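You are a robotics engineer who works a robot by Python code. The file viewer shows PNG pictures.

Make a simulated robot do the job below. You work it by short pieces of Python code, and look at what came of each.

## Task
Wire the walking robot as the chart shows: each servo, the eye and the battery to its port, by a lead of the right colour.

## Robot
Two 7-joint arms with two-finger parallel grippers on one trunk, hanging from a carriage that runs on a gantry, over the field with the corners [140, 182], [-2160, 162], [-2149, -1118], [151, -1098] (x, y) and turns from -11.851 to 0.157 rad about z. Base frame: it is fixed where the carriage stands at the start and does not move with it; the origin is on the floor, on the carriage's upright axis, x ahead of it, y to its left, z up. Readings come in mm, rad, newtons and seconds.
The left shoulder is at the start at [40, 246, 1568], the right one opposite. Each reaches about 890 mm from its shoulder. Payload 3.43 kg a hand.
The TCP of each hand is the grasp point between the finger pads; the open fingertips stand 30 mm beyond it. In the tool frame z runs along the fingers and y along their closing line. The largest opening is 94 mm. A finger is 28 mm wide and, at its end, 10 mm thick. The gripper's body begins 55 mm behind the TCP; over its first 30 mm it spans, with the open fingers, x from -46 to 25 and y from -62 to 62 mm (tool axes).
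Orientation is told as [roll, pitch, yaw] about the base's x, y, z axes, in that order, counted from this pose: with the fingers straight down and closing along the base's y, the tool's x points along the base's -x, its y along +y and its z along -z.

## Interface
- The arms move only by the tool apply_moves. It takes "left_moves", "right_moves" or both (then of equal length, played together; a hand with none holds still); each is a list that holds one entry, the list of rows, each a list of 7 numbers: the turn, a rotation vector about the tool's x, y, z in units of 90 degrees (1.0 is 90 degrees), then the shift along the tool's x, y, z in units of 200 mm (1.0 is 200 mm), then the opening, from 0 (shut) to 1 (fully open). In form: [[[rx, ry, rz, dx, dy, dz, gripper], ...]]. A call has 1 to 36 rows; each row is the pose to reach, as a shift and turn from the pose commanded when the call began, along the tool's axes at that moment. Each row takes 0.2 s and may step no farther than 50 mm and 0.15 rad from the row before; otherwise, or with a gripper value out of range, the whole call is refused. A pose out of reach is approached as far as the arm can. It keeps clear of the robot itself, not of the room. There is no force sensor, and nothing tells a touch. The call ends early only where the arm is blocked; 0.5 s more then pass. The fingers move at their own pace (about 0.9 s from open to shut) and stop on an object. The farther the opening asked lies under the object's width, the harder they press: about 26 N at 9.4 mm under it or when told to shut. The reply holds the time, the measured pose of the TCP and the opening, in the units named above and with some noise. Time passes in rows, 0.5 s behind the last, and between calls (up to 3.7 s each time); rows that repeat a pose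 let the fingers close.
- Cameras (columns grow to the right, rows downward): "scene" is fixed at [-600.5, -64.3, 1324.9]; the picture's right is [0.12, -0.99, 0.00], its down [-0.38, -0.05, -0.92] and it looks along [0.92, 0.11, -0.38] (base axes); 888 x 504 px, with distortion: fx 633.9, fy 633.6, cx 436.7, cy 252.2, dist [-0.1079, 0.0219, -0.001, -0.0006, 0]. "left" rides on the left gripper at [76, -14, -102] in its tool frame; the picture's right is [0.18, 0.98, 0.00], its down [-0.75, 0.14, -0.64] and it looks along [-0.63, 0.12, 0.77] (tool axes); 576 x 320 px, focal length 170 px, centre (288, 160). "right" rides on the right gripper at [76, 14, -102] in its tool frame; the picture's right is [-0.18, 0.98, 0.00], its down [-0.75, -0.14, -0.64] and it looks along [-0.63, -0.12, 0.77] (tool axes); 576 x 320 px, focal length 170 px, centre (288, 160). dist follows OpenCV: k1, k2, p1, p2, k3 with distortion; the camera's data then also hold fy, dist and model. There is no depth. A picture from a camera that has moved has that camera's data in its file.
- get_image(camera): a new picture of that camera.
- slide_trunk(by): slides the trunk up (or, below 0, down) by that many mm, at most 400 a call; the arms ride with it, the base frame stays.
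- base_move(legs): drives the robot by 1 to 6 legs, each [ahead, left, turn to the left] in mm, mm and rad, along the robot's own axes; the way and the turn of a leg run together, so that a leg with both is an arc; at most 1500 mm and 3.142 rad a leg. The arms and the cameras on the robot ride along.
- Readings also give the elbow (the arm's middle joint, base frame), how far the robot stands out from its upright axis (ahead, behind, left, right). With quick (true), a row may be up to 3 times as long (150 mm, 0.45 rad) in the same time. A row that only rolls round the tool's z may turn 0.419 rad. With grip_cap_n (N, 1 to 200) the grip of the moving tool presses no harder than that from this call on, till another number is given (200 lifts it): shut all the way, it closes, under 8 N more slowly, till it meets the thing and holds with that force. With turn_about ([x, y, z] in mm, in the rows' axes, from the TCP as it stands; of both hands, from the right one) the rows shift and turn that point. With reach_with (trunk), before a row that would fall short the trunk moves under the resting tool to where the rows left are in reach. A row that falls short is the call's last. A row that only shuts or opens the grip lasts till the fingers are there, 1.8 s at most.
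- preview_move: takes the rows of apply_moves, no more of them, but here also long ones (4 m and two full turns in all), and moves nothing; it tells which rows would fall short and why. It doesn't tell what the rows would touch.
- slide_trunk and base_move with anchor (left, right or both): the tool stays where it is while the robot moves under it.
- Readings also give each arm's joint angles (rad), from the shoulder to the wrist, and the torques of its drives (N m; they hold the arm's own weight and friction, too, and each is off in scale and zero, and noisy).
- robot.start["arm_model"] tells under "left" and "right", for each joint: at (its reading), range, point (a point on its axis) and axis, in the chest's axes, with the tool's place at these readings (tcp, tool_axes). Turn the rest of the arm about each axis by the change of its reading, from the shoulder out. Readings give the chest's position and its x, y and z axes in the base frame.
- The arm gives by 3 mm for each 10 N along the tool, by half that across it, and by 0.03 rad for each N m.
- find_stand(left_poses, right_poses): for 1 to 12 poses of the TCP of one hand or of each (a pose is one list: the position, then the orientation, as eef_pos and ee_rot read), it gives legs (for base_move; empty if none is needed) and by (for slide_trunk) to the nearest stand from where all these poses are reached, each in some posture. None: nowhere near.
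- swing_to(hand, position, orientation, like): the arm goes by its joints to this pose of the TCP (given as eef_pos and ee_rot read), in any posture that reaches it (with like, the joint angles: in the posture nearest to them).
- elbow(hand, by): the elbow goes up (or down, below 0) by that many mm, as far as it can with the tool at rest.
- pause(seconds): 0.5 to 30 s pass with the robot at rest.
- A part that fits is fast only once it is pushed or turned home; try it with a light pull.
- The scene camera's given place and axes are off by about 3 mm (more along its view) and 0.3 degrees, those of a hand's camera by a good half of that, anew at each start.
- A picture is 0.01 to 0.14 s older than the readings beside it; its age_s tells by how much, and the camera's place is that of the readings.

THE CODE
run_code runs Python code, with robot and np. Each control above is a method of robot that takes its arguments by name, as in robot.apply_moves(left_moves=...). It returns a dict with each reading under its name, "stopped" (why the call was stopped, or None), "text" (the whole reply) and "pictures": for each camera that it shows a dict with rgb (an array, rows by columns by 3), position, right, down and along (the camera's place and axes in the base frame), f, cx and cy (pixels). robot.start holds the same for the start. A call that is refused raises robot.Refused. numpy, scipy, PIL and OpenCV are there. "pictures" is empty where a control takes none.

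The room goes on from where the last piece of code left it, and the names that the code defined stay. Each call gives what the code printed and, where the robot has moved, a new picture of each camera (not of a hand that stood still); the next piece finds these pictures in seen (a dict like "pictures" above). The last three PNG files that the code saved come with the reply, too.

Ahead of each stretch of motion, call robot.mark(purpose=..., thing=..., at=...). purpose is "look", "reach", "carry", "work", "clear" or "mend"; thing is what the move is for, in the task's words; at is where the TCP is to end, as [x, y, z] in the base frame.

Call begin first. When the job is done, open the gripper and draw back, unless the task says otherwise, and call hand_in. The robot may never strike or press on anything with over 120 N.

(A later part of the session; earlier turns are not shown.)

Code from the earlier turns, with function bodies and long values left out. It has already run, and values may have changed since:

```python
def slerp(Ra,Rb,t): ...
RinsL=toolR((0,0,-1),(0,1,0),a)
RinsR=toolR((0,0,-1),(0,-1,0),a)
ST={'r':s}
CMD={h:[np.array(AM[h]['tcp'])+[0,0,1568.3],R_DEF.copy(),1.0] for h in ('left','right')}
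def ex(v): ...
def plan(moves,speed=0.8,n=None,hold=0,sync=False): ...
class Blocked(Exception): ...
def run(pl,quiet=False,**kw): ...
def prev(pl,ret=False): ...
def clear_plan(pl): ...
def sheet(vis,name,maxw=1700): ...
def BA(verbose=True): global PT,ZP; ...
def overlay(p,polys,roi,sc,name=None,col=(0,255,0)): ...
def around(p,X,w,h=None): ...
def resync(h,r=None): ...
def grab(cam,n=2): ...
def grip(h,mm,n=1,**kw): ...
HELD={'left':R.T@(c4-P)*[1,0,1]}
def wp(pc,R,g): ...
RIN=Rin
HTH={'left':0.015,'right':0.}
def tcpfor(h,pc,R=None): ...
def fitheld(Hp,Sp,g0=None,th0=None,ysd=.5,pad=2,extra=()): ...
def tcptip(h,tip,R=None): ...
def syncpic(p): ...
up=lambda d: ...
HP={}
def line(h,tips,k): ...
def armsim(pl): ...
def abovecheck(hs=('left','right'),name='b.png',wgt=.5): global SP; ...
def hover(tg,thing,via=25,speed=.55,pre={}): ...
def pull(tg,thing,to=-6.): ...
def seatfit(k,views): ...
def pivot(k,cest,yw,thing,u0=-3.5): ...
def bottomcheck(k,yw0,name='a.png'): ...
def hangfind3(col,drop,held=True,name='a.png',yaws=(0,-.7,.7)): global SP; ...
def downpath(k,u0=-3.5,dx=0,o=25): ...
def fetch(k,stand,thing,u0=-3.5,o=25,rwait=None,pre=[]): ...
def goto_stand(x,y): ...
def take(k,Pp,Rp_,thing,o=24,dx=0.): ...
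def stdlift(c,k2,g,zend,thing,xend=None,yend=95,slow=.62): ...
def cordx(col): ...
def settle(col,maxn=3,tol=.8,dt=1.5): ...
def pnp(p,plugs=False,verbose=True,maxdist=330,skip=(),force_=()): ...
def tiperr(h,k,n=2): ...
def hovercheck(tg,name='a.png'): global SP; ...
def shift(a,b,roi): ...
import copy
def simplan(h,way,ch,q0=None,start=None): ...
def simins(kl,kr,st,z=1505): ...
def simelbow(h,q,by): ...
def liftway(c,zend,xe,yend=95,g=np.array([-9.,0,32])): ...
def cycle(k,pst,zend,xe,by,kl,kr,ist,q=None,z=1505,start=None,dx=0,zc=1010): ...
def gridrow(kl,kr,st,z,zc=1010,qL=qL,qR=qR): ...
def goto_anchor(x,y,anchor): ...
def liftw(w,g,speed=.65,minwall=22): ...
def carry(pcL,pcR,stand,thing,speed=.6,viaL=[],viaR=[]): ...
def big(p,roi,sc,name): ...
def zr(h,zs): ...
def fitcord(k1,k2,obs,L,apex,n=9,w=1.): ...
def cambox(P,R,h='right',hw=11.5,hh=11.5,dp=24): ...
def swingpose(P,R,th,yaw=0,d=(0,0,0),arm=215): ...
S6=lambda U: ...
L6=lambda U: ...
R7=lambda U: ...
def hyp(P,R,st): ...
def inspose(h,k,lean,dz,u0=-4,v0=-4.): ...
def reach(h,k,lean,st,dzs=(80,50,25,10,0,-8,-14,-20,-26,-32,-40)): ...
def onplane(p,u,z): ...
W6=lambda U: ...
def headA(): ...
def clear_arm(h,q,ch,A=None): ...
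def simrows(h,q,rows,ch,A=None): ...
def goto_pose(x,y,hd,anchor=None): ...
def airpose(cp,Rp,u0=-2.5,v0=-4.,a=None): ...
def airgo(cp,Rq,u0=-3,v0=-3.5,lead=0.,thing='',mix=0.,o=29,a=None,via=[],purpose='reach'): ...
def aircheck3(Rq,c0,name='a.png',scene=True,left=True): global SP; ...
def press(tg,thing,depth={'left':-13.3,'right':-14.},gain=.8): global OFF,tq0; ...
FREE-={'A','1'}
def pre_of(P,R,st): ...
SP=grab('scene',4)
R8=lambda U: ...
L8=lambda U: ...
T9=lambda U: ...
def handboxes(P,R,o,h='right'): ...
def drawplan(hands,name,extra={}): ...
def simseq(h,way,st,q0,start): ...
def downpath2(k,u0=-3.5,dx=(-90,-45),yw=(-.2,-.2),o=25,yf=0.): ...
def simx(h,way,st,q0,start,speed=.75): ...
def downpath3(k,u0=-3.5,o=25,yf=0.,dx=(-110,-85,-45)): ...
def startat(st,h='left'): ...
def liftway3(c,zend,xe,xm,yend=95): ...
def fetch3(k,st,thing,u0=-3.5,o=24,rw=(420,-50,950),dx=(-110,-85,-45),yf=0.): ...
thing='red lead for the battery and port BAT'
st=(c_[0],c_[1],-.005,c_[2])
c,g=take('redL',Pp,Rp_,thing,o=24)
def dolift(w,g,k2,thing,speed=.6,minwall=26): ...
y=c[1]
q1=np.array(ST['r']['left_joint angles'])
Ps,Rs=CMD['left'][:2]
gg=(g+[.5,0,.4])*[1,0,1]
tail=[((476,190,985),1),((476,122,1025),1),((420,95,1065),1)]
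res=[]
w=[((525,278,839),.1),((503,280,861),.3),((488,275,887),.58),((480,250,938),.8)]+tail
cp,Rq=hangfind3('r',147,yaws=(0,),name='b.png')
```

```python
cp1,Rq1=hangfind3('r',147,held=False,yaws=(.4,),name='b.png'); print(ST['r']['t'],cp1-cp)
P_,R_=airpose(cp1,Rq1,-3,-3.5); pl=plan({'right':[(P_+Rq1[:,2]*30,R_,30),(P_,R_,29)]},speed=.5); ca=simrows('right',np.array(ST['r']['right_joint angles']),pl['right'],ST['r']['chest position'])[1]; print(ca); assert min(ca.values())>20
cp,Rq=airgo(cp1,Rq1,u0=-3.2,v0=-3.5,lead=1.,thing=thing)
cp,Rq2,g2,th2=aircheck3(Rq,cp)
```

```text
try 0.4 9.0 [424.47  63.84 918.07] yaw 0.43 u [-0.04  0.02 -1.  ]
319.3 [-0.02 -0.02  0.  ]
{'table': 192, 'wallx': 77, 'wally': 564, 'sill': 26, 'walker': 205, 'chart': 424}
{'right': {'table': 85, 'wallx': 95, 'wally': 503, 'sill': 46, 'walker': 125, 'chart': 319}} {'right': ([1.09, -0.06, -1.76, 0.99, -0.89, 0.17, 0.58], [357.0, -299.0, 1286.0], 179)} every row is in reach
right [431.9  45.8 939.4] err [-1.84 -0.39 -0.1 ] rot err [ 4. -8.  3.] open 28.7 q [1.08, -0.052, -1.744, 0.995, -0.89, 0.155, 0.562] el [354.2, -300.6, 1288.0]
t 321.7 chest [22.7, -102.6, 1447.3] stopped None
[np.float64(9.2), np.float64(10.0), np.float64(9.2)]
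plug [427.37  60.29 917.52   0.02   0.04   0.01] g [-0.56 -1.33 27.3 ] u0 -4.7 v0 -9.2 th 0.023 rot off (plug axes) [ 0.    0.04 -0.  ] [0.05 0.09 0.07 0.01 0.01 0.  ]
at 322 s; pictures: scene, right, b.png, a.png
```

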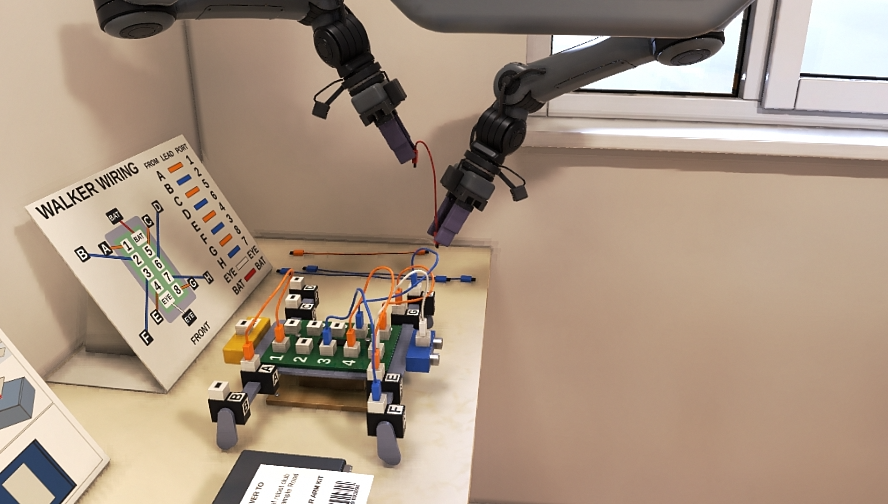

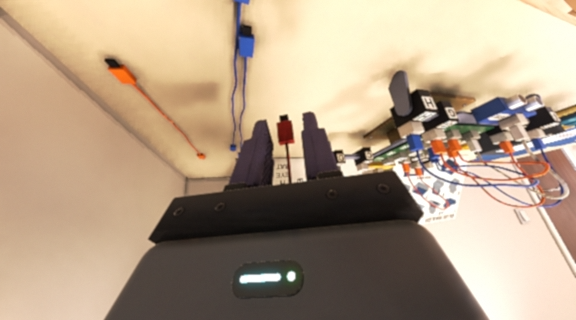

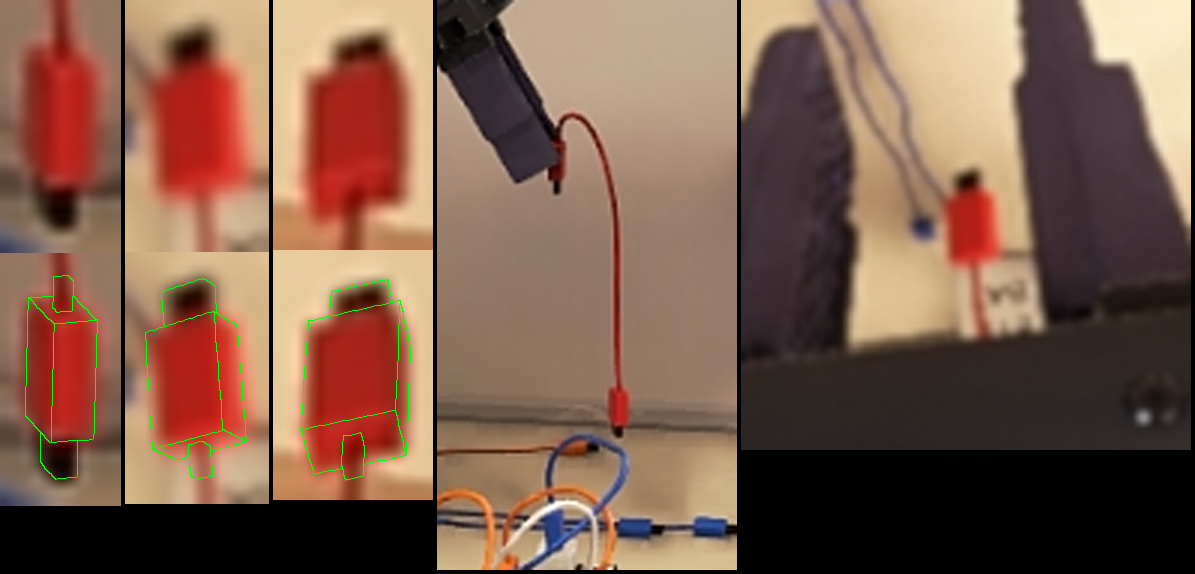

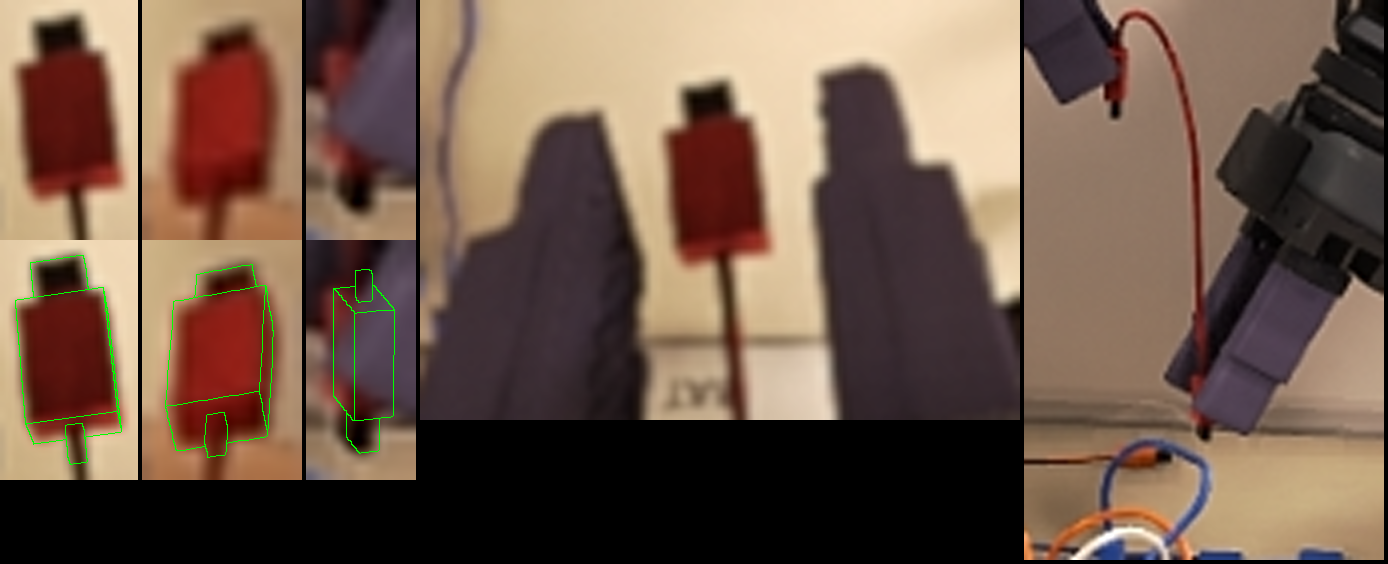

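```python
def closeright2(g2,th,name='b.png'):
    global SP
    r=grip('right',0); print('opening',r['right_opening'])
    p=grab('right',3); SP=grab('scene',3); Lp=grab('left',2); HP['right']=p; pnp(p,True,verbose=False); pnp(Lp,verbose=False); res=[]
    for dv in (0,-2.5,2.5,5):
        x,v=fitheld(p,SP,g2*[1,0,1]-RIN[:,2]*dv,th,extra=[Lp]); res.append((x,v))
    X=np.array([t[0] for t in res]); i=np.argmin(np.linalg.norm(X[:,:3]-np.median(X[:,:3],0),axis=1)); x,v=res[i]
    HELD['right']=x[:3].copy(); HTH['right']=x[3]
    d=np.array([-14,0,30])-x[:3]; Ri=ex([0,x[3],0])@RIN; print('u0',round(d@Ri[:,1],1),'v0',round(d@Ri[:,2]+3.6,1))
    sheet(v+[overlay(p,[],around(p,p['tp'][0]+p['tp'][1]@[0,0,20],50,35),7)],name)
closeright2(g2,th2); print(HELD,HTH)
```

```text
opening 13.2
right held [ 0.1  -0.22 27.08] th -0.021 tip [ 8.38 -0.22 42.16] sd [0.19 0.11 0.14 0.01] 12.0
right held [ 0.11 -0.27 27.09] th -0.02 tip [ 8.4  -0.27 42.15] sd [0.19 0.11 0.14 0.01] 12.0
right held [ 0.08 -0.24 27.08] th -0.02 tip [ 8.38 -0.24 42.15] sd [0.19 0.11 0.14 0.01] 12.0
right held [ 0.15 -0.34 27.07] th -0.026 tip [ 8.36 -0.34 42.18] sd [0.18 0.11 0.14 0.01] 12.0
u0 -4.3 v0 -10.2
{'left': array([-8.47, -0.21, 30.57]), 'right': array([ 0.11, -0.27, 27.09])} {'left': np.float64(0.011000774811870813), 'right': np.float64(-0.02008496925477617)}
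at 323 s; pictures: scene, right, b.png
```

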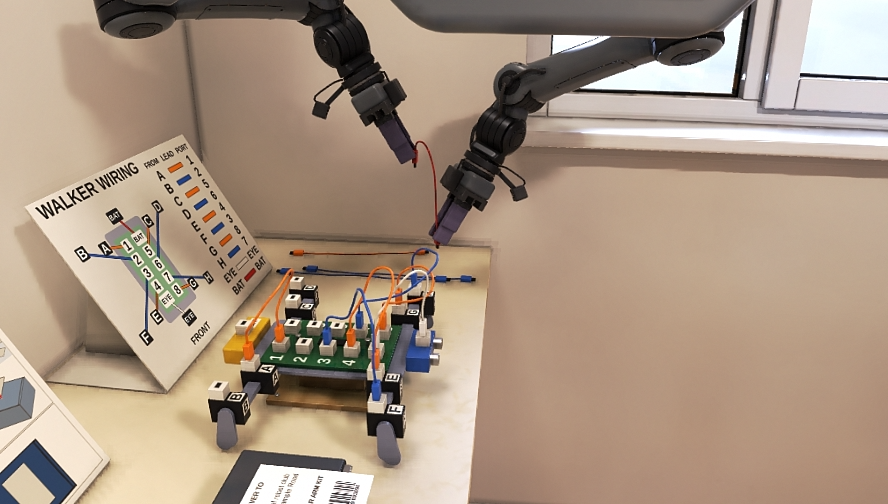

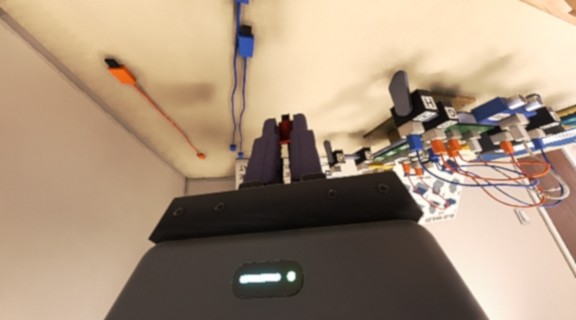

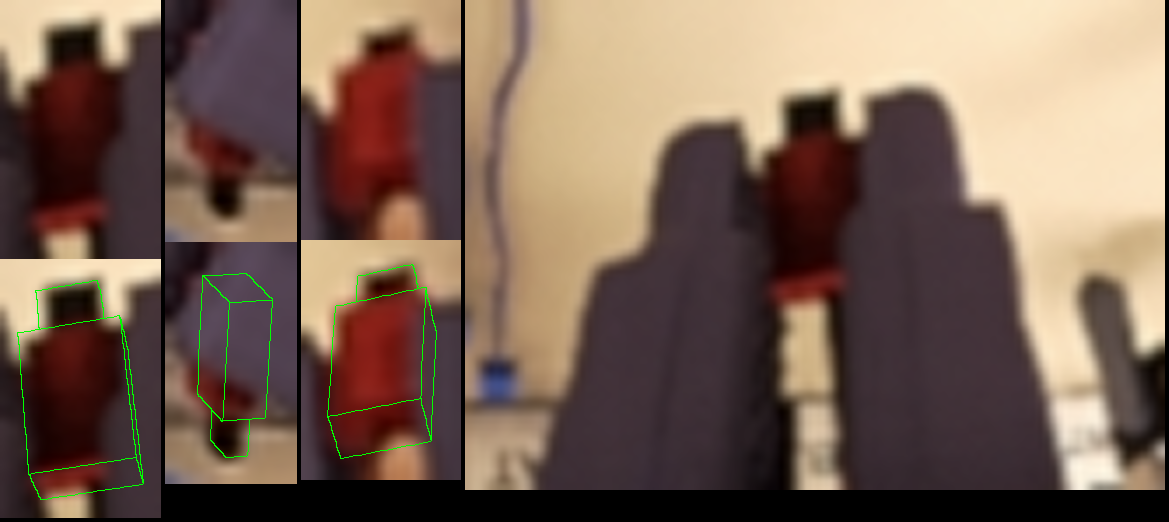

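```python
def reach2(h,k,st,dzs=(80,50,25,10,0,-8,-14,-20,-26,-32,-40)):
    import re
    rows=[(*hyp(*tcptip(h,PT[k]+up(dz)),(st[0],st[1],ST['r']['chest position'][2],st[2])),CMD[h][2]) for dz in dzs]; t=prev({h:rows})
    if 'every row' in t: return 'ok'
    n=int(re.search(r'row (\d+)',t).group(1)); return '%d%s'%(dzs[n-1],'B' if 'body' in t else 'R')
def carry2(pcL,pcR,st,thing,speed=.6,viaL=[],viaR=[]):
    resync('left'); resync('right')
    pl=plan({'left':viaL+[pre_of(*tcpfor('left',pcL),st)],'right':viaR+[pre_of(*tcpfor('right',pcR),st)]},speed=speed)
    t=prev(pl); cl=clear_plan(pl); a=armsim(pl); ca={h:simrows(h,np.array(ST['r'][h+'_joint angles']),pl[h],ST['r']['chest position'])[1] for h in pl}; print(cl,a,ca,t)
    if 'every row' not in t or 'short' in t or min(min(v.values()) for v in cl.values())<15 or min(min(v.values()) for v in ca.values())<15: raise Blocked(t)
    robot.mark(purpose='carry',thing=thing,at=tcpfor('left',pcL)[0].tolist())
    r=run(pl); return goto_pose(*st)
resync('right'); resync('left')
print([(x,reach2('right','BAT',(x,-98,.145)),reach2('left','bat',(x,-98,.145))) for x in (-100,-125,-150,-175,-200)])
assert reach2('right','BAT',(-145,-98,.145))=='ok'
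r=carry2((105.8,285,1000),(130,226,992),(-145,-98,.145),thing)
abovecheck(name='a.png',wgt=.5); print(HELD,HTH)
syncpic(HP['right']); print(prev({'right':line('right',[up(z) for z in (50,35,20,6,0,-8,-14,-20,-26)],'BAT')}))
```

```text
[(-100, 'ok', 'ok'), (-125, 'ok', 'ok'), (-150, 'ok', 'ok'), (-175, 'ok', 'ok'), (-200, '80R', 'ok')]
{'left': {'table': 169, 'wallx': 149, 'wally': 176, 'sill': 201, 'walker': 90, 'chart': 91}, 'right': {'table': 88, 'wallx': 111, 'wally': 393, 'sill': 60, 'walker': 90, 'chart': 251}} {'left': ([0.48, 1.45, -1.02, 1.91, -0.98, 0.24, 0.22], [112.0, 476.0, 1394.0], 184), 'right': ([0.97, -0.19, -1.59, 1.35, -0.93, -0.56, 1.34], [331.0, -255.0, 1263.0], 177)} {'left': {'table': 278, 'wallx': 157, 'wally': 37, 'sill': 271, 'walker': 203, 'chart': 140}, 'right': {'table': 196, 'wallx': 91, 'wally': 446, 'sill': 45, 'walker': 180, 'chart': 357}} every row is in reach
left [ 330.   260.9 1023.4] err [-1.58 -0.13  1.41] rot err [-3. -3.  5.] open 12.7 q [0.466, 1.445, -1.007, 1.913, -0.97, 0.243, 0.227] el [108.7, 476.1, 1394.5]
right [ 340.8  163.7 1016.2] err [-0.29  0.03  0.42] rot err [2. 3. 6.] open 13.2 q [0.988, -0.194, -1.613, 1.346, -0.915, -0.536, 1.346] el [332.8, -252.5, 1267.8]
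t 325.3 chest [21.3, -101.1, 1450.3] stopped None
left [ 110.   305.9 1024.4] err [-1.97  0.66  3.61] rot err [-3. -2. -4.] open 12.7 q [0.469, 1.44, -1.007, 1.911, -0.981, 0.244, 0.22] el [-139.8, 488.8, 1394.9]
right [ 134.9  211.7 1016.7] err [-0.39  1.47  2.12] rot err [ 0. -1.  4.] open 13.2 q [0.988, -0.194, -1.613, 1.346, -0.915, -0.536, 1.346] el [185.1, -202.4, 1266.3]
t 327.1 chest [-143.4, -97.5, 1449.1] stopped None
[[0.9905, 0.1373, 0.0002], [-0.1373, 0.9905, 0.0], [-0.0002, 0.0, 1.0]]
left pnp [ 0.85 -0.72 -0.67 -0.26 -1.01 -0.03] [] ['C', 'bat', '5', 'BAT', '6', 'D', 'B']
left held [-8.32  0.12 30.12] th 0.005 tip [ 0.35  0.12 44.97] sd [0.12 0.13 0.11 0.01] 10.3
   tip change [ 0.05  0.33 -0.4 ]
right pnp [ 0.28  0.41  0.65  0.25 -0.21 -0.18] [] ['C', 'bat', '5', 'BAT', 'D', 'B', '2']
right held [ 0.45  0.04 26.56] th 0.016 tip [ 9.29  0.04 41.31] sd [0.53 0.19 0.86 0.02] 13.2
   tip change [ 0.88  0.31 -0.84]
{'left': array([-8.39, -0.05, 30.34]), 'right': array([ 0.28, -0.11, 26.82])} {'left': np.float64(0.007910257283691128), 'right': np.float64(-0.0021138788345274034)}
every row is in reach
at 327 s; pictures: scene, right, left, a.png
```

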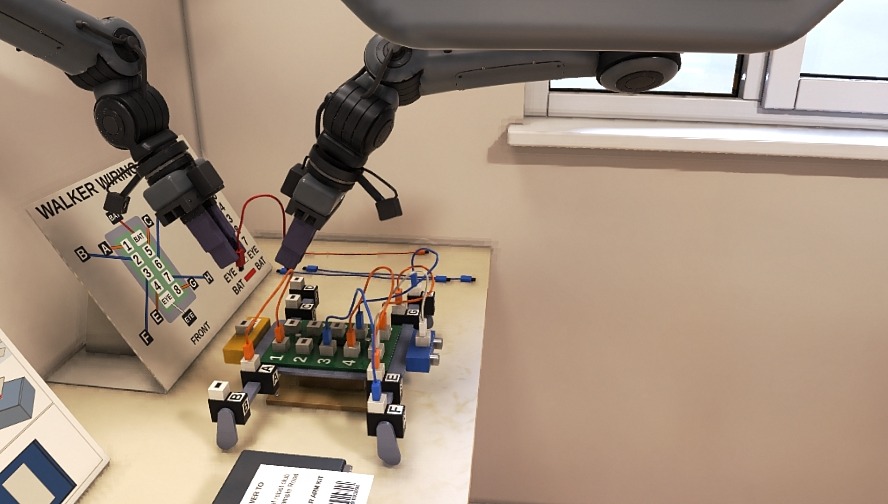

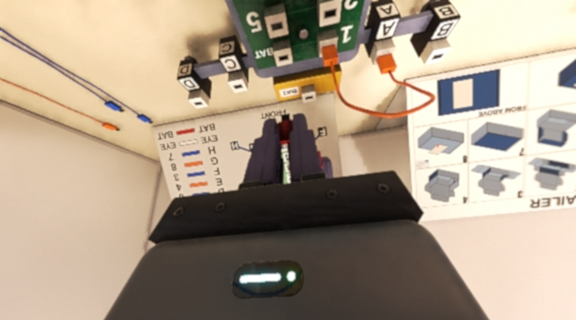

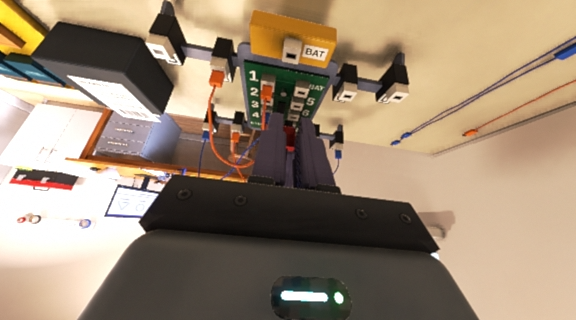

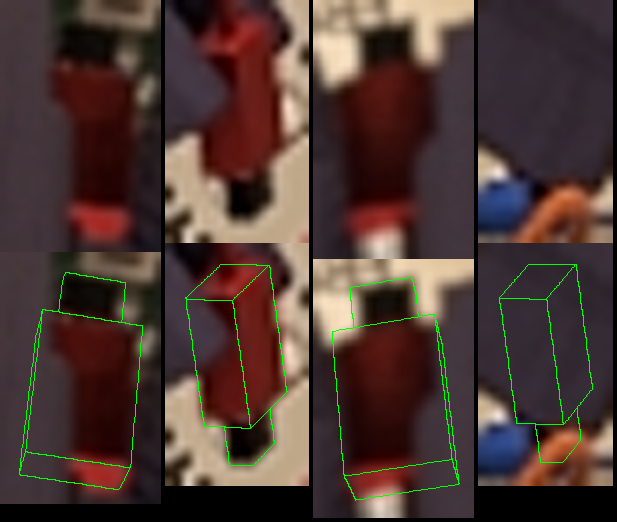

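```python
HELD['right']=np.array([.15,-.1,27.0]); HTH['right']=-.012; HELD['left'][1]=.1
tg={'left':'bat','right':'BAT'}; es=hover(tg,thing,via=35,speed=.5); big(SP,(180,200,450,420),6,'s.png')
```

```text
{'left': ([0.41, 1.33, -1.07, 1.75, -0.9, 0.2, 0.11], [-125.0, 479.0, 1355.0], 189), 'right': ([0.91, -0.22, -1.73, 1.19, -0.72, -0.48, 1.2], [165.0, -198.0, 1245.0], 176)} every row is in reach
left [106.4 308.7 956. ] err [ 0.89 -0.4   2.3 ] rot err [ 1.  3. -3.] open 12.7 q [0.407, 1.323, -1.061, 1.74, -0.913, 0.201, 0.108] el [-127.2, 480.3, 1356.4]
right [129.3 214.8 946.3] err [-0.6   1.07 -1.18] rot err [ 1.  5. -2.] open 13.2 q [0.894, -0.216, -1.712, 1.182, -0.724, -0.487, 1.183] el [163.8, -198.2, 1243.0]
t 329.4 chest [-144.0, -97.5, 1449.7] stopped None
left bat tip [0.51 0.86 6.68] ['C', 'bat', 'D', 'B']
right BAT tip [0.14 0.44 5.74] ['C', '5', 'BAT', '6', 'D', 'B', '2']
at 329 s; pictures: scene, right, left, a.png, s.png
```

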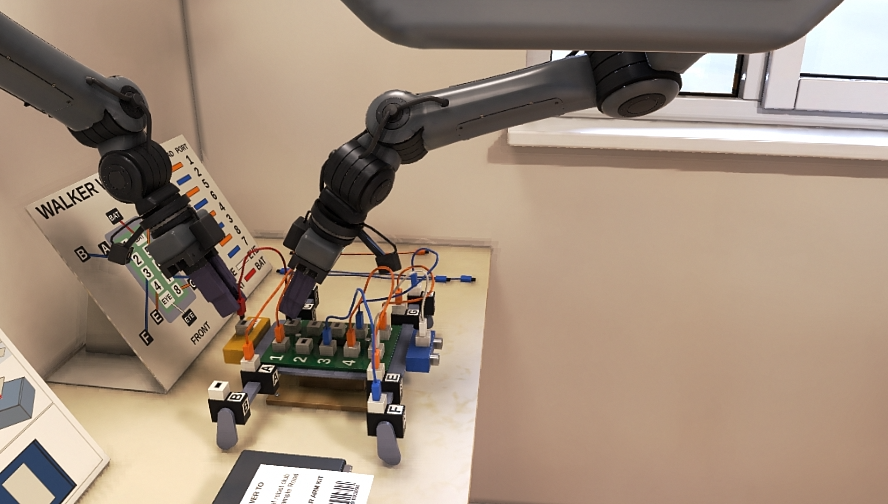

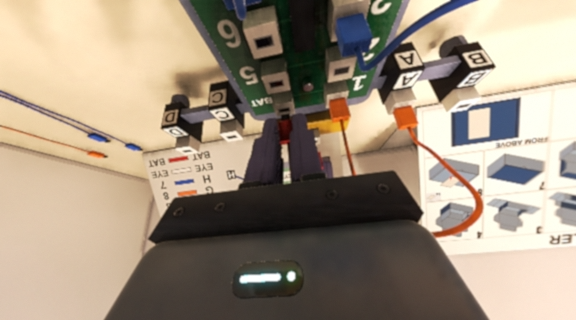

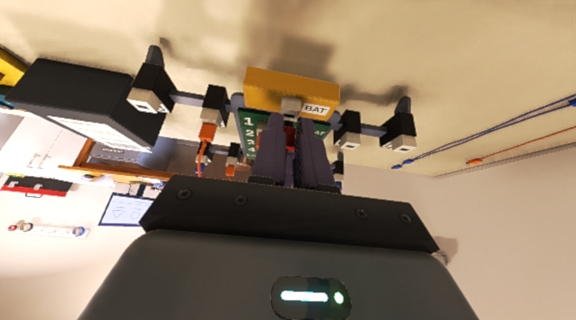

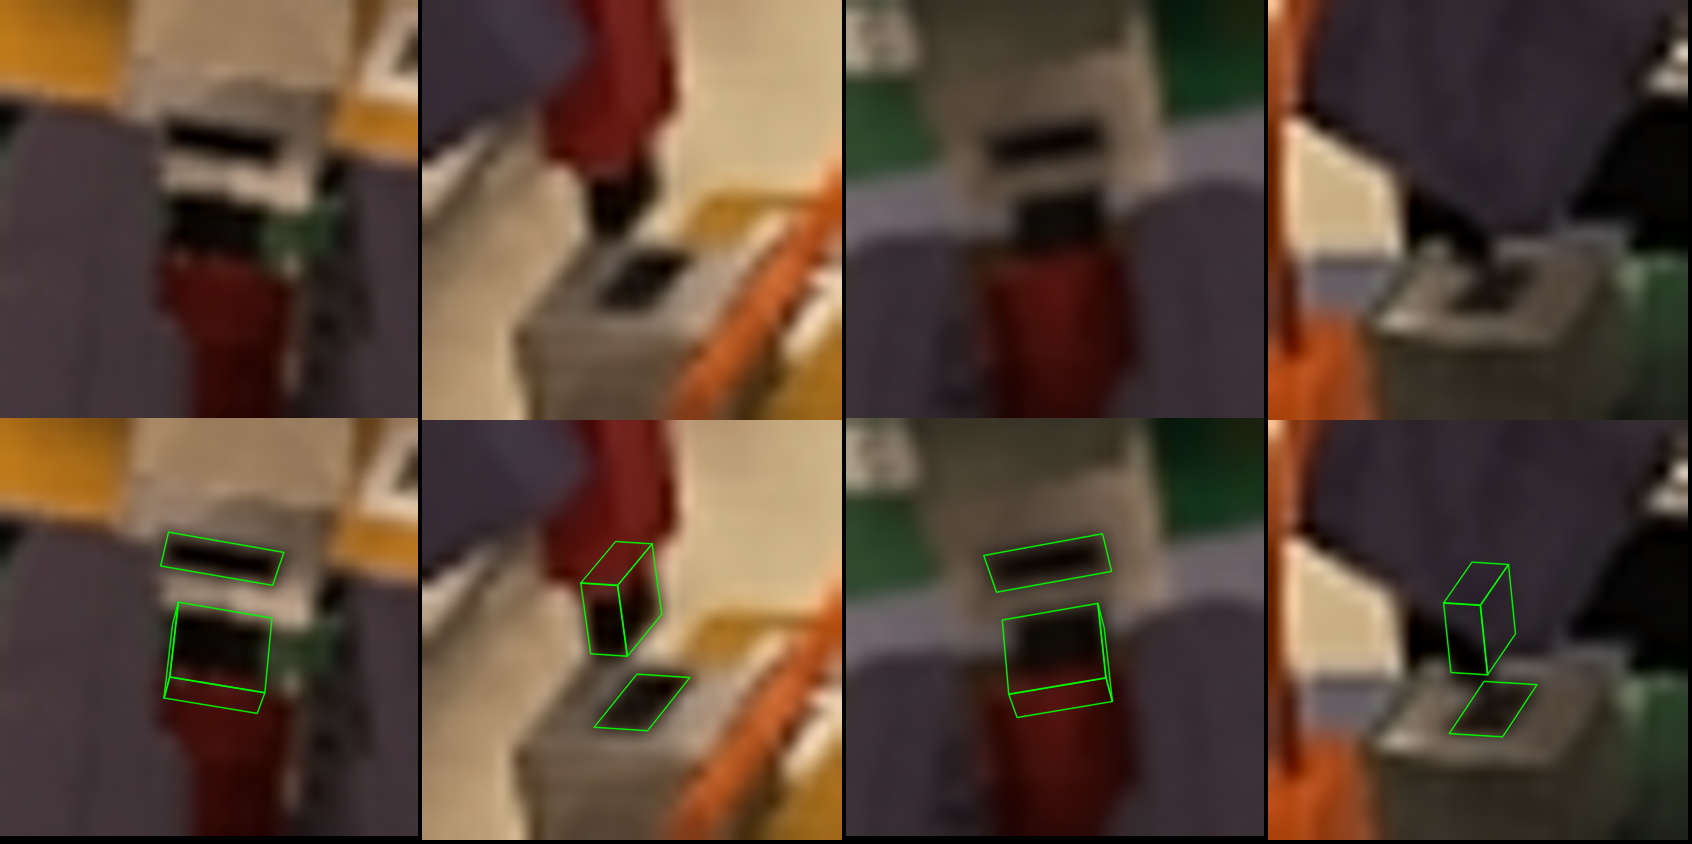

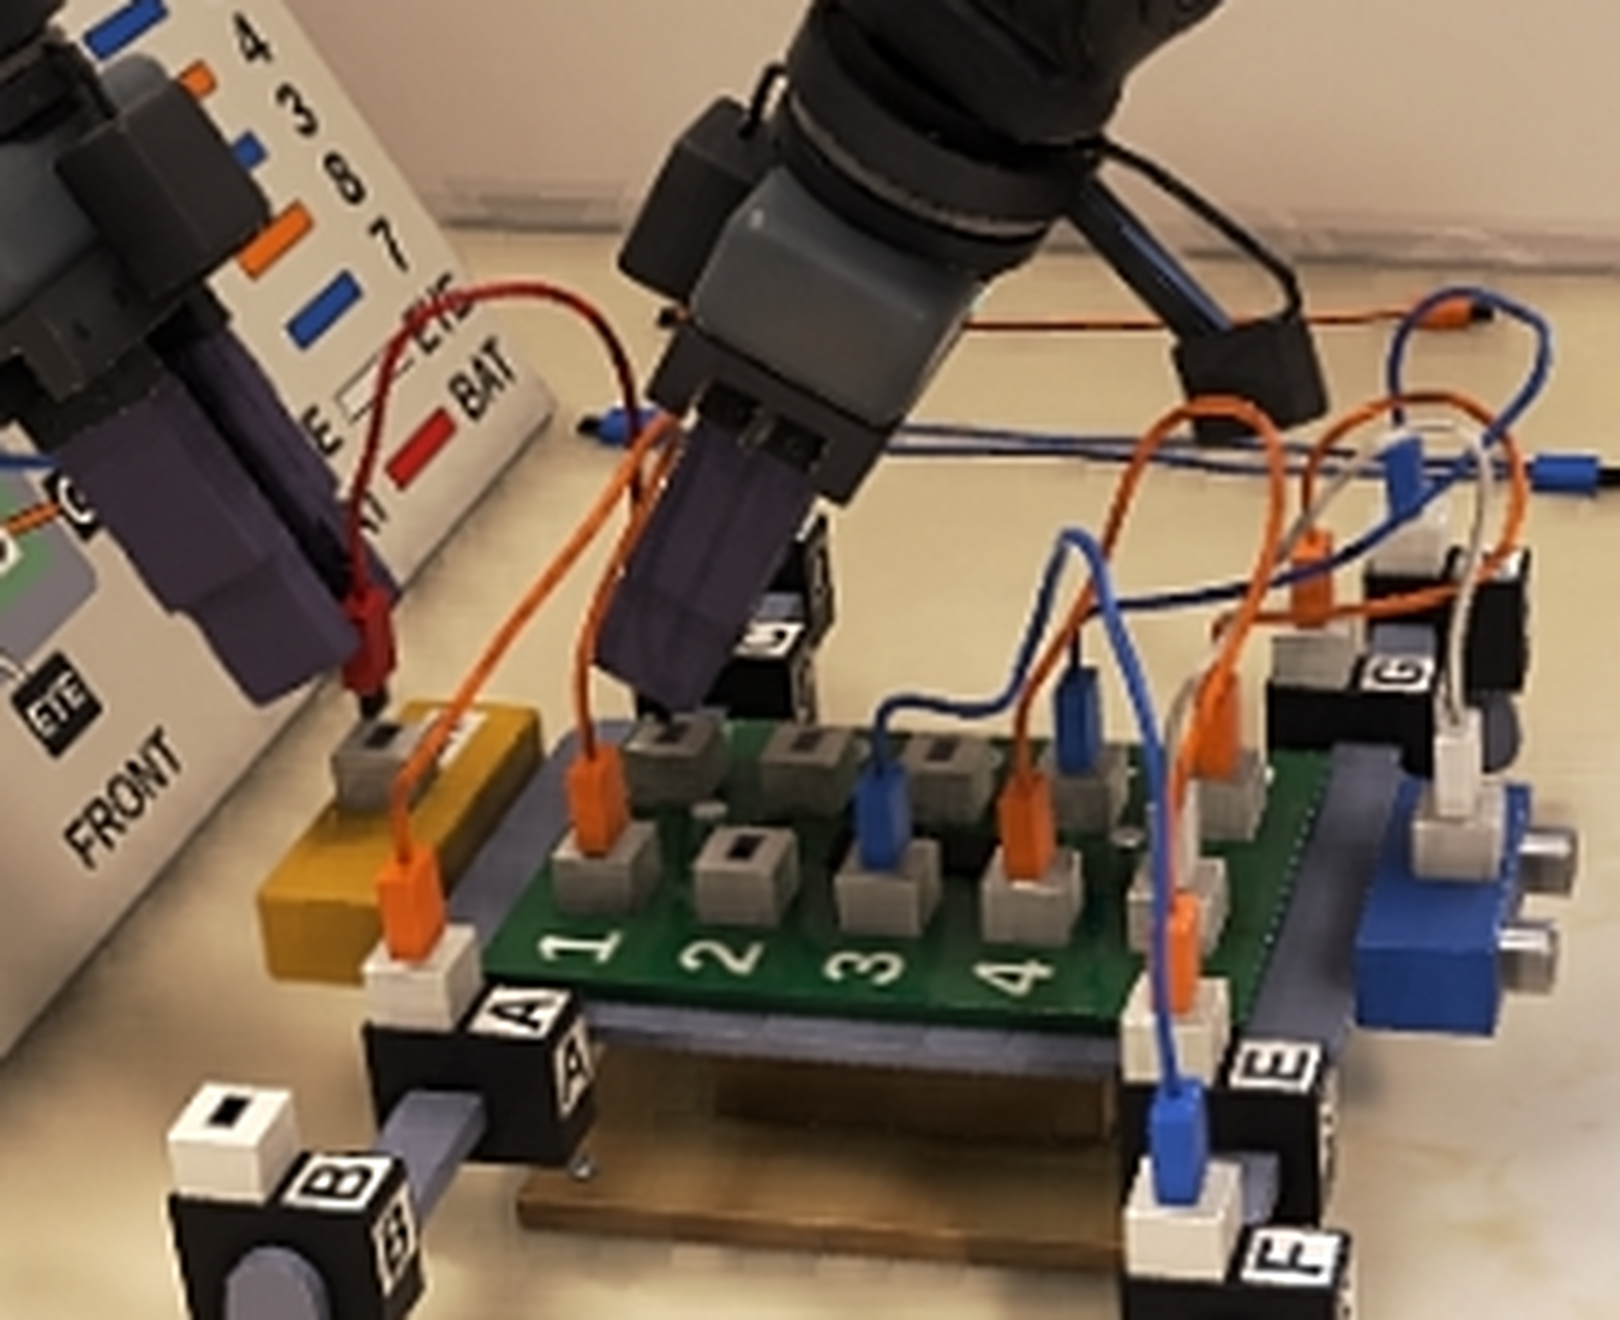

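```python
HELD['right'][1]=.2
ok=press(tg,thing,gain=.8); print(ok)
if ok: print(pull(tg,thing,to=-7.1))
SP=grab('scene',4); big(SP,(180,200,450,420),6,'s.png')
```

```text
left bat tip [0.5  0.86 6.68] ['C', 'bat', 'D', 'B']
right BAT tip [-0.16  0.42  5.76] ['C', '5', 'BAT', '6', 'D', 'B', '2']
forces {'left': array([-2.3 ,  1.48, 14.17]), 'right': array([-1.54, -6.49, 14.53])}
left bat tip [ 0.28 -0.16 -8.03] ['C', 'D', 'B']
right BAT tip [ 0.58 -0.26 -7.4 ] ['C', '5', '6', '2']
True
left bat tip [ 0.38 -0.07 -7.99] ['C', 'D', 'B']
   pull force [ 2.41 -0.09 -3.46]
right BAT tip [ 0.62 -0.37 -7.41] ['C', '5', '6', 'D', 'B', '2']
   pull force [ 0.05  0.21 -1.48]
True
at 332 s; pictures: scene, right, left, a.png, s.png
```

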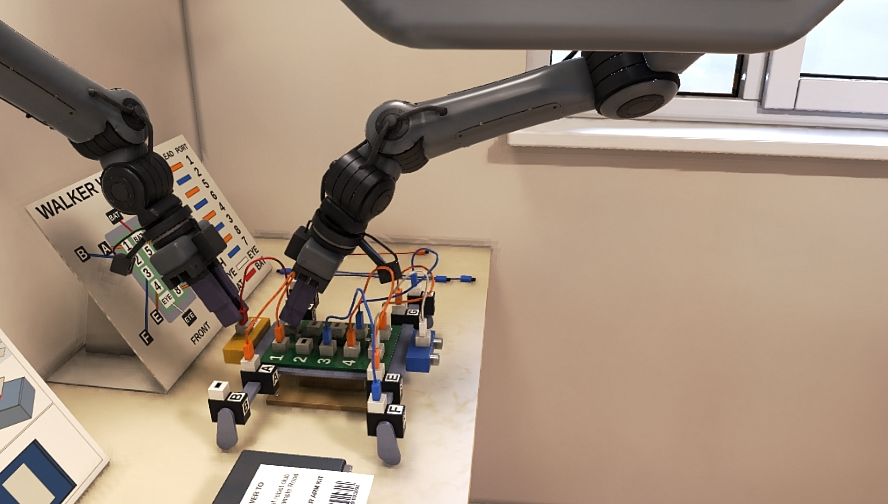

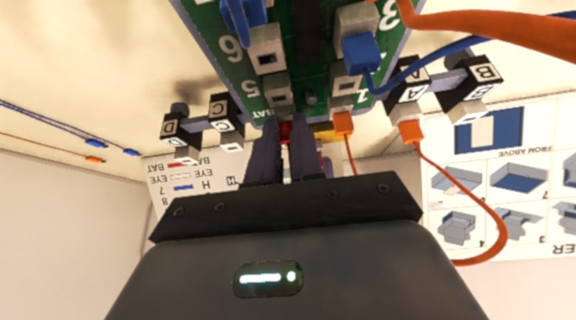

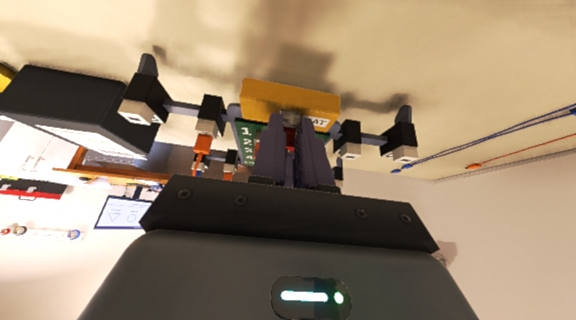

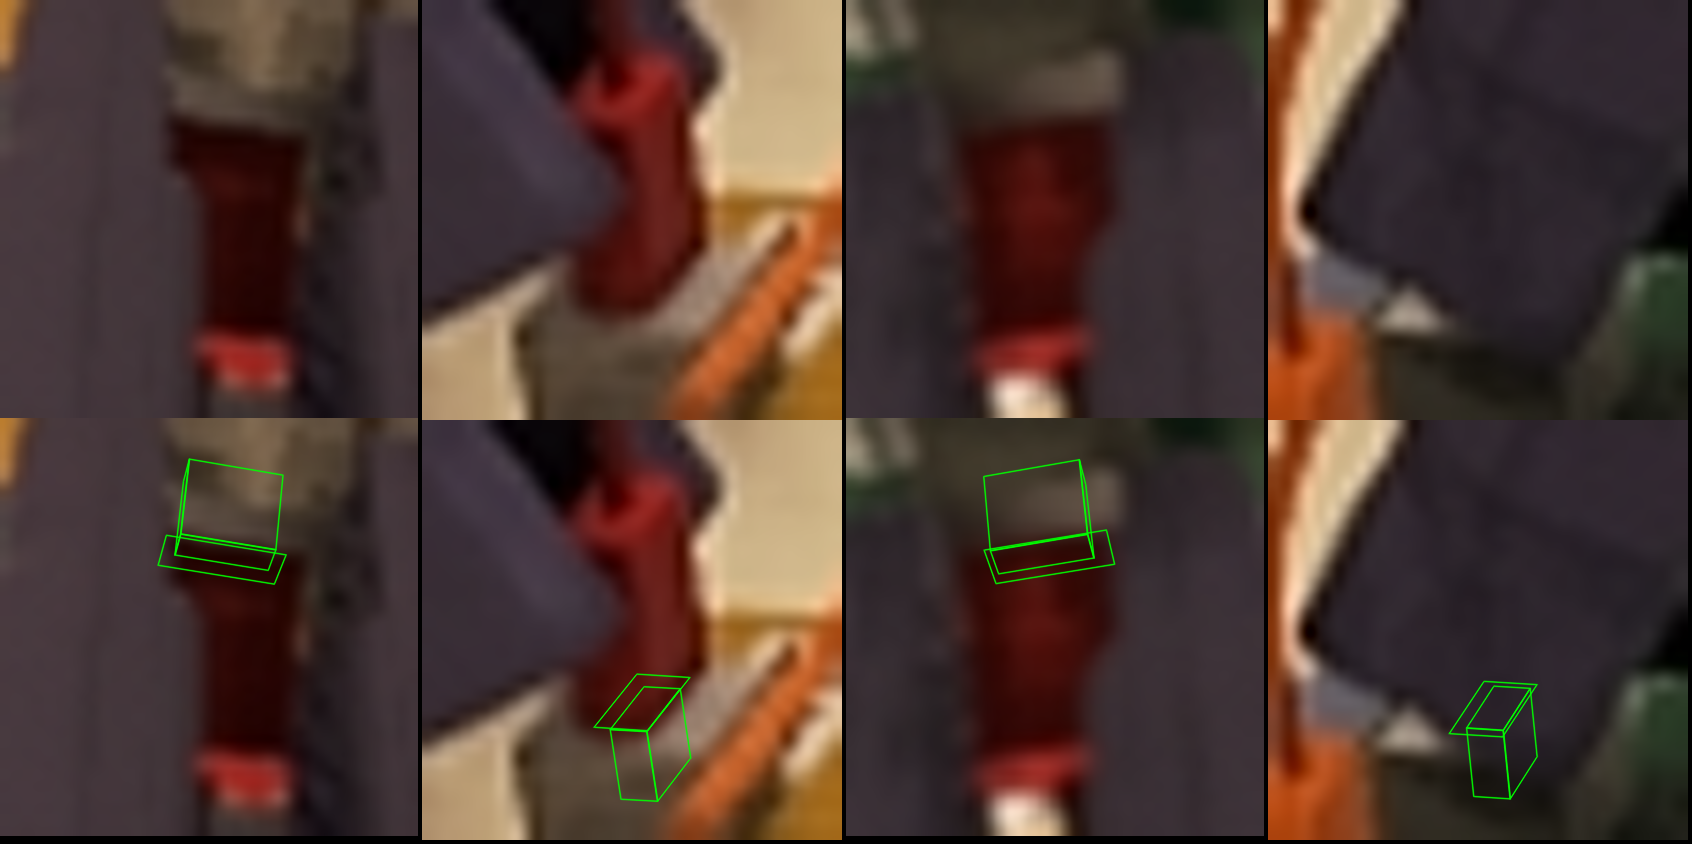

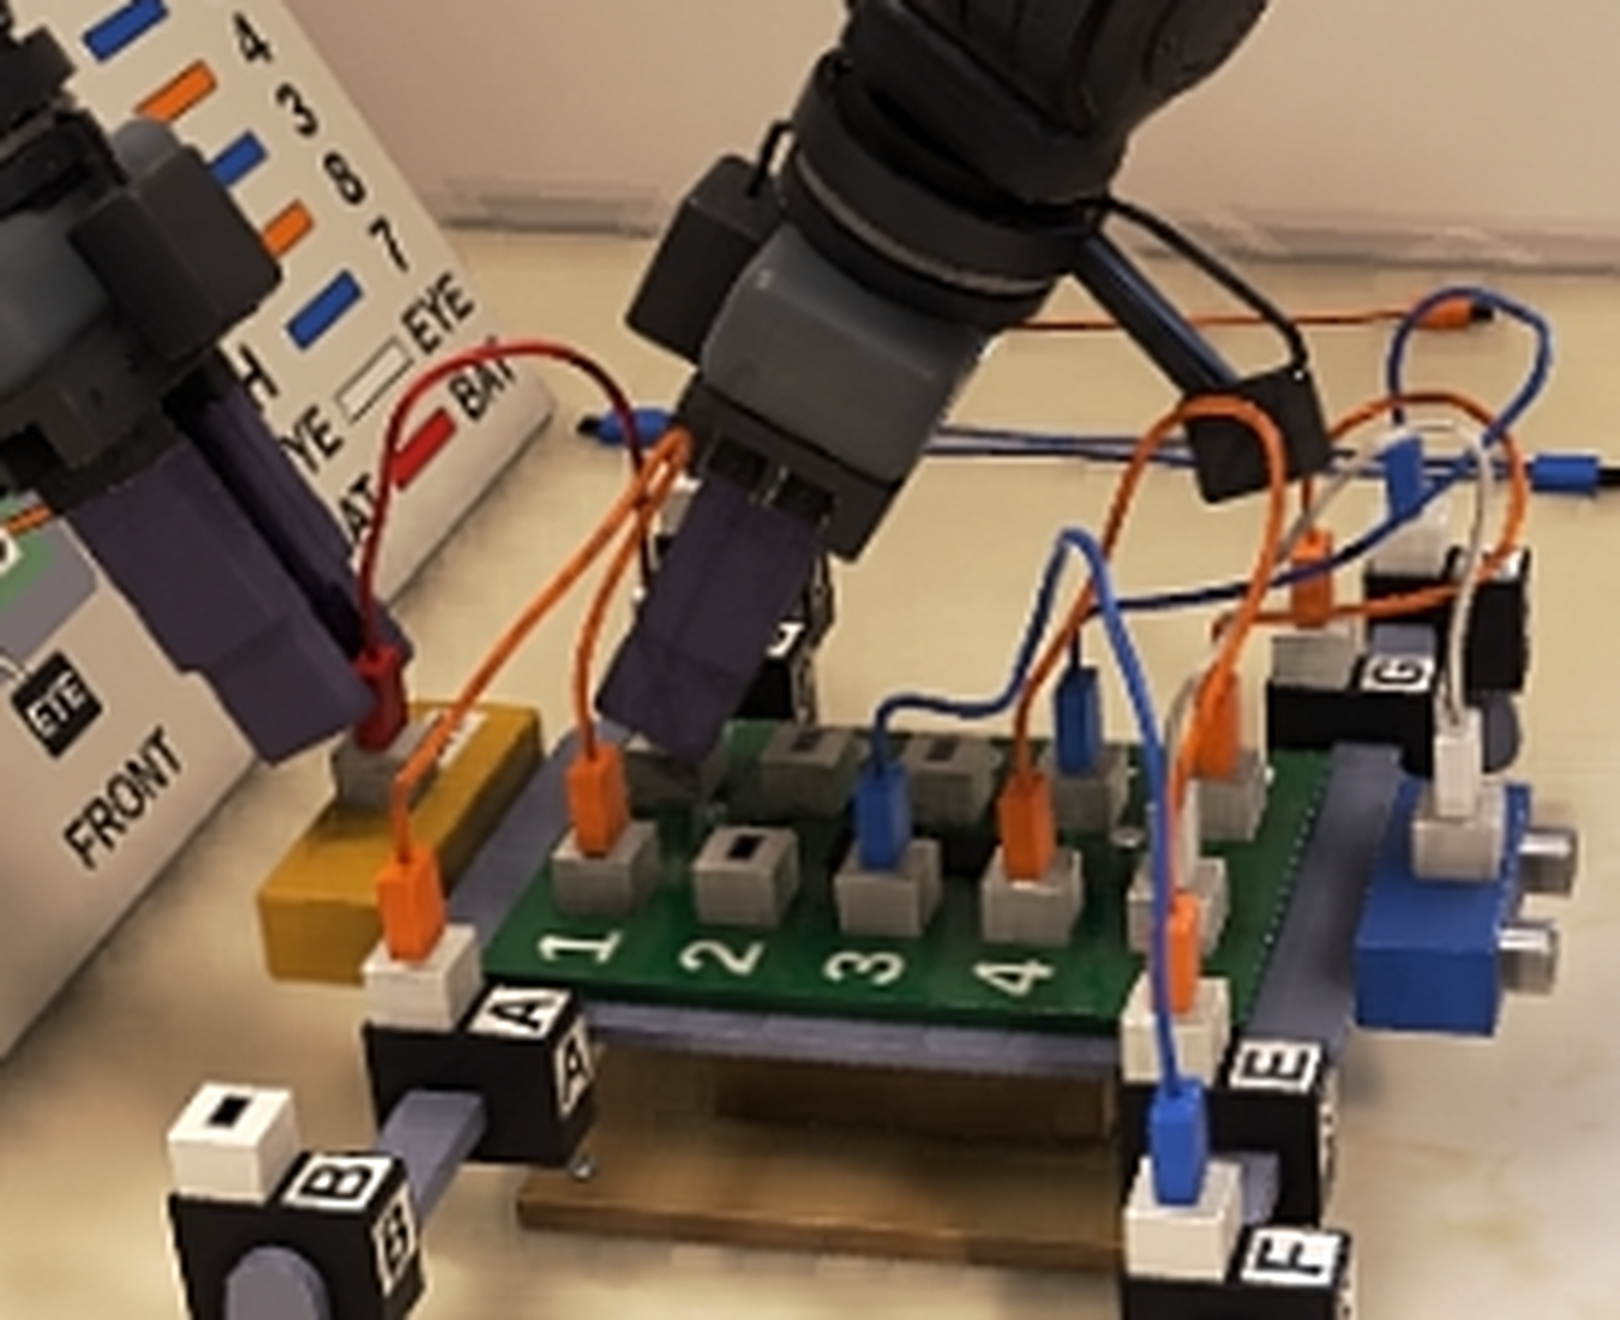

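```python
def letgo(tg,thing,nst,pl_=(440,235,1050),pr_=(410,-50,1062),viaL=[],viaR=[],o=25,speed=.55,back=(14,45)):
    Pw,Rw=pre_of(pr_,RinsR,nst); Pl,Rl=pre_of(pl_,RinsL,nst); print(Pl,Pw)
    robot.mark(purpose='clear',thing=thing,at=Pl.tolist())
    pl={}
    for h,k in tg.items():
        P,R=tcptip(h,PT[k]+OFF[h]+up(-9.3)); pl[h]=[(P,R,0.),(P,R,o/94)]
    sv=copy.deepcopy(CMD)
    for h in tg: CMD[h]=list(pl[h][-1])
    try:
        mv={}
        for h,via,end in (('left',viaL,(Pl,Rl,o)),('right',viaR,(Pw,Rw,32))):
            P,R=CMD[h][:2]; mv[h]=[(P-R[:,2]*back[0]+up(3),R,o),(P-R[:,2]*back[1]+up(8),R,o)]+[(P+np.array(d,float),R,o) for d in via]+[end]
        p2=plan(mv,speed=speed,sync=len(mv['left'])==len(mv['right']))
    finally:
        for h in tg: CMD[h]=sv[h]
    t=prev({h:pl[h]+p2[h] for h in tg}); cl=clear_plan(p2); ca={h:simrows(h,np.array(ST['r'][h+'_joint angles']),p2[h],ST['r']['chest position'])[1] for h in p2}; print(t,cl,ca,len(p2['left']))
    if 'every row' not in t or 'short' in t or cl['left']['chart']<12 or min(min(v.values()) for v in ca.values())<15: raise Blocked(t)
    run(pl,quiet=True); return run(p2)
nst=(25,-100,0.)
r=letgo(tg,thing,nst,viaL=[(25,36,92)],viaR=[(8,-62,110)]); FREE-={'bat','BAT'}
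SP=grab('scene',4); big(SP,(180,200,450,420),6,'s.png'); VL3=grab('left',2); VR3=grab('right',2); pnp(VL3); pnp(VR3)
sheet(seatfit('bat',[SP])+seatfit('BAT',[SP,VL3])+seatfit('1',[SP,VL3])+seatfit('A',[SP]),'a.png')
```

```text
[ 221.23  291.34 1050.  ] [ 230.68    4.93 1062.  ]
every row is in reach {'left': {'table': 90, 'wallx': 346, 'wally': 94, 'sill': 446, 'walker': 8, 'chart': 12}, 'right': {'table': 84, 'wallx': 328, 'wally': 346, 'sill': 270, 'walker': 0, 'chart': 173}} {'left': {'table': 200, 'wallx': 370, 'wally': 26, 'sill': 512, 'walker': 128, 'chart': 58}, 'right': {'table': 195, 'wallx': 304, 'wally': 400, 'sill': 301, 'walker': 103, 'chart': 279}} 15
left [ 219.5  293.6 1050.7] err [-1.73  2.26  0.7 ] rot err [-1.  2.  4.] open 24.9 q [0.654, 1.187, -0.909, 1.707, -1.208, 0.161, 0.37] el [-77.0, 467.3, 1343.1]
right [ 231.4    4.2 1063.5] err [ 0.72 -0.73  1.5 ] rot err [ 1. -2. -3.] open 31.9 q [1.08, 0.442, -1.478, 1.834, -1.028, -0.3, 1.168] el [225.5, -411.6, 1302.2]
t 336.3 chest [-144.6, -98.2, 1450.6] stopped None
left pnp [ 0.9  -0.1  -0.49  0.38 -0.53  0.35] [] ['C', '5', '6', 'D', '2']
right pnp [0.55 0.2  0.65 0.   0.   0.  ]  []
bat [ 0.14 -0.33 -0.13  0.01  0.  ] 0.29 9.5
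BAT [ 0.39 -0.55 -0.45 -0.07 -0.  ] 0.12 10.6
1 [ 0.4  -0.33 -0.57 -0.05  0.  ] 0.12 11.3
A [ 0.08 -0.13  0.13 -0.01 -0.04] 0.32 9.6
at 336 s; pictures: scene, right, left, s.png, a.png
```

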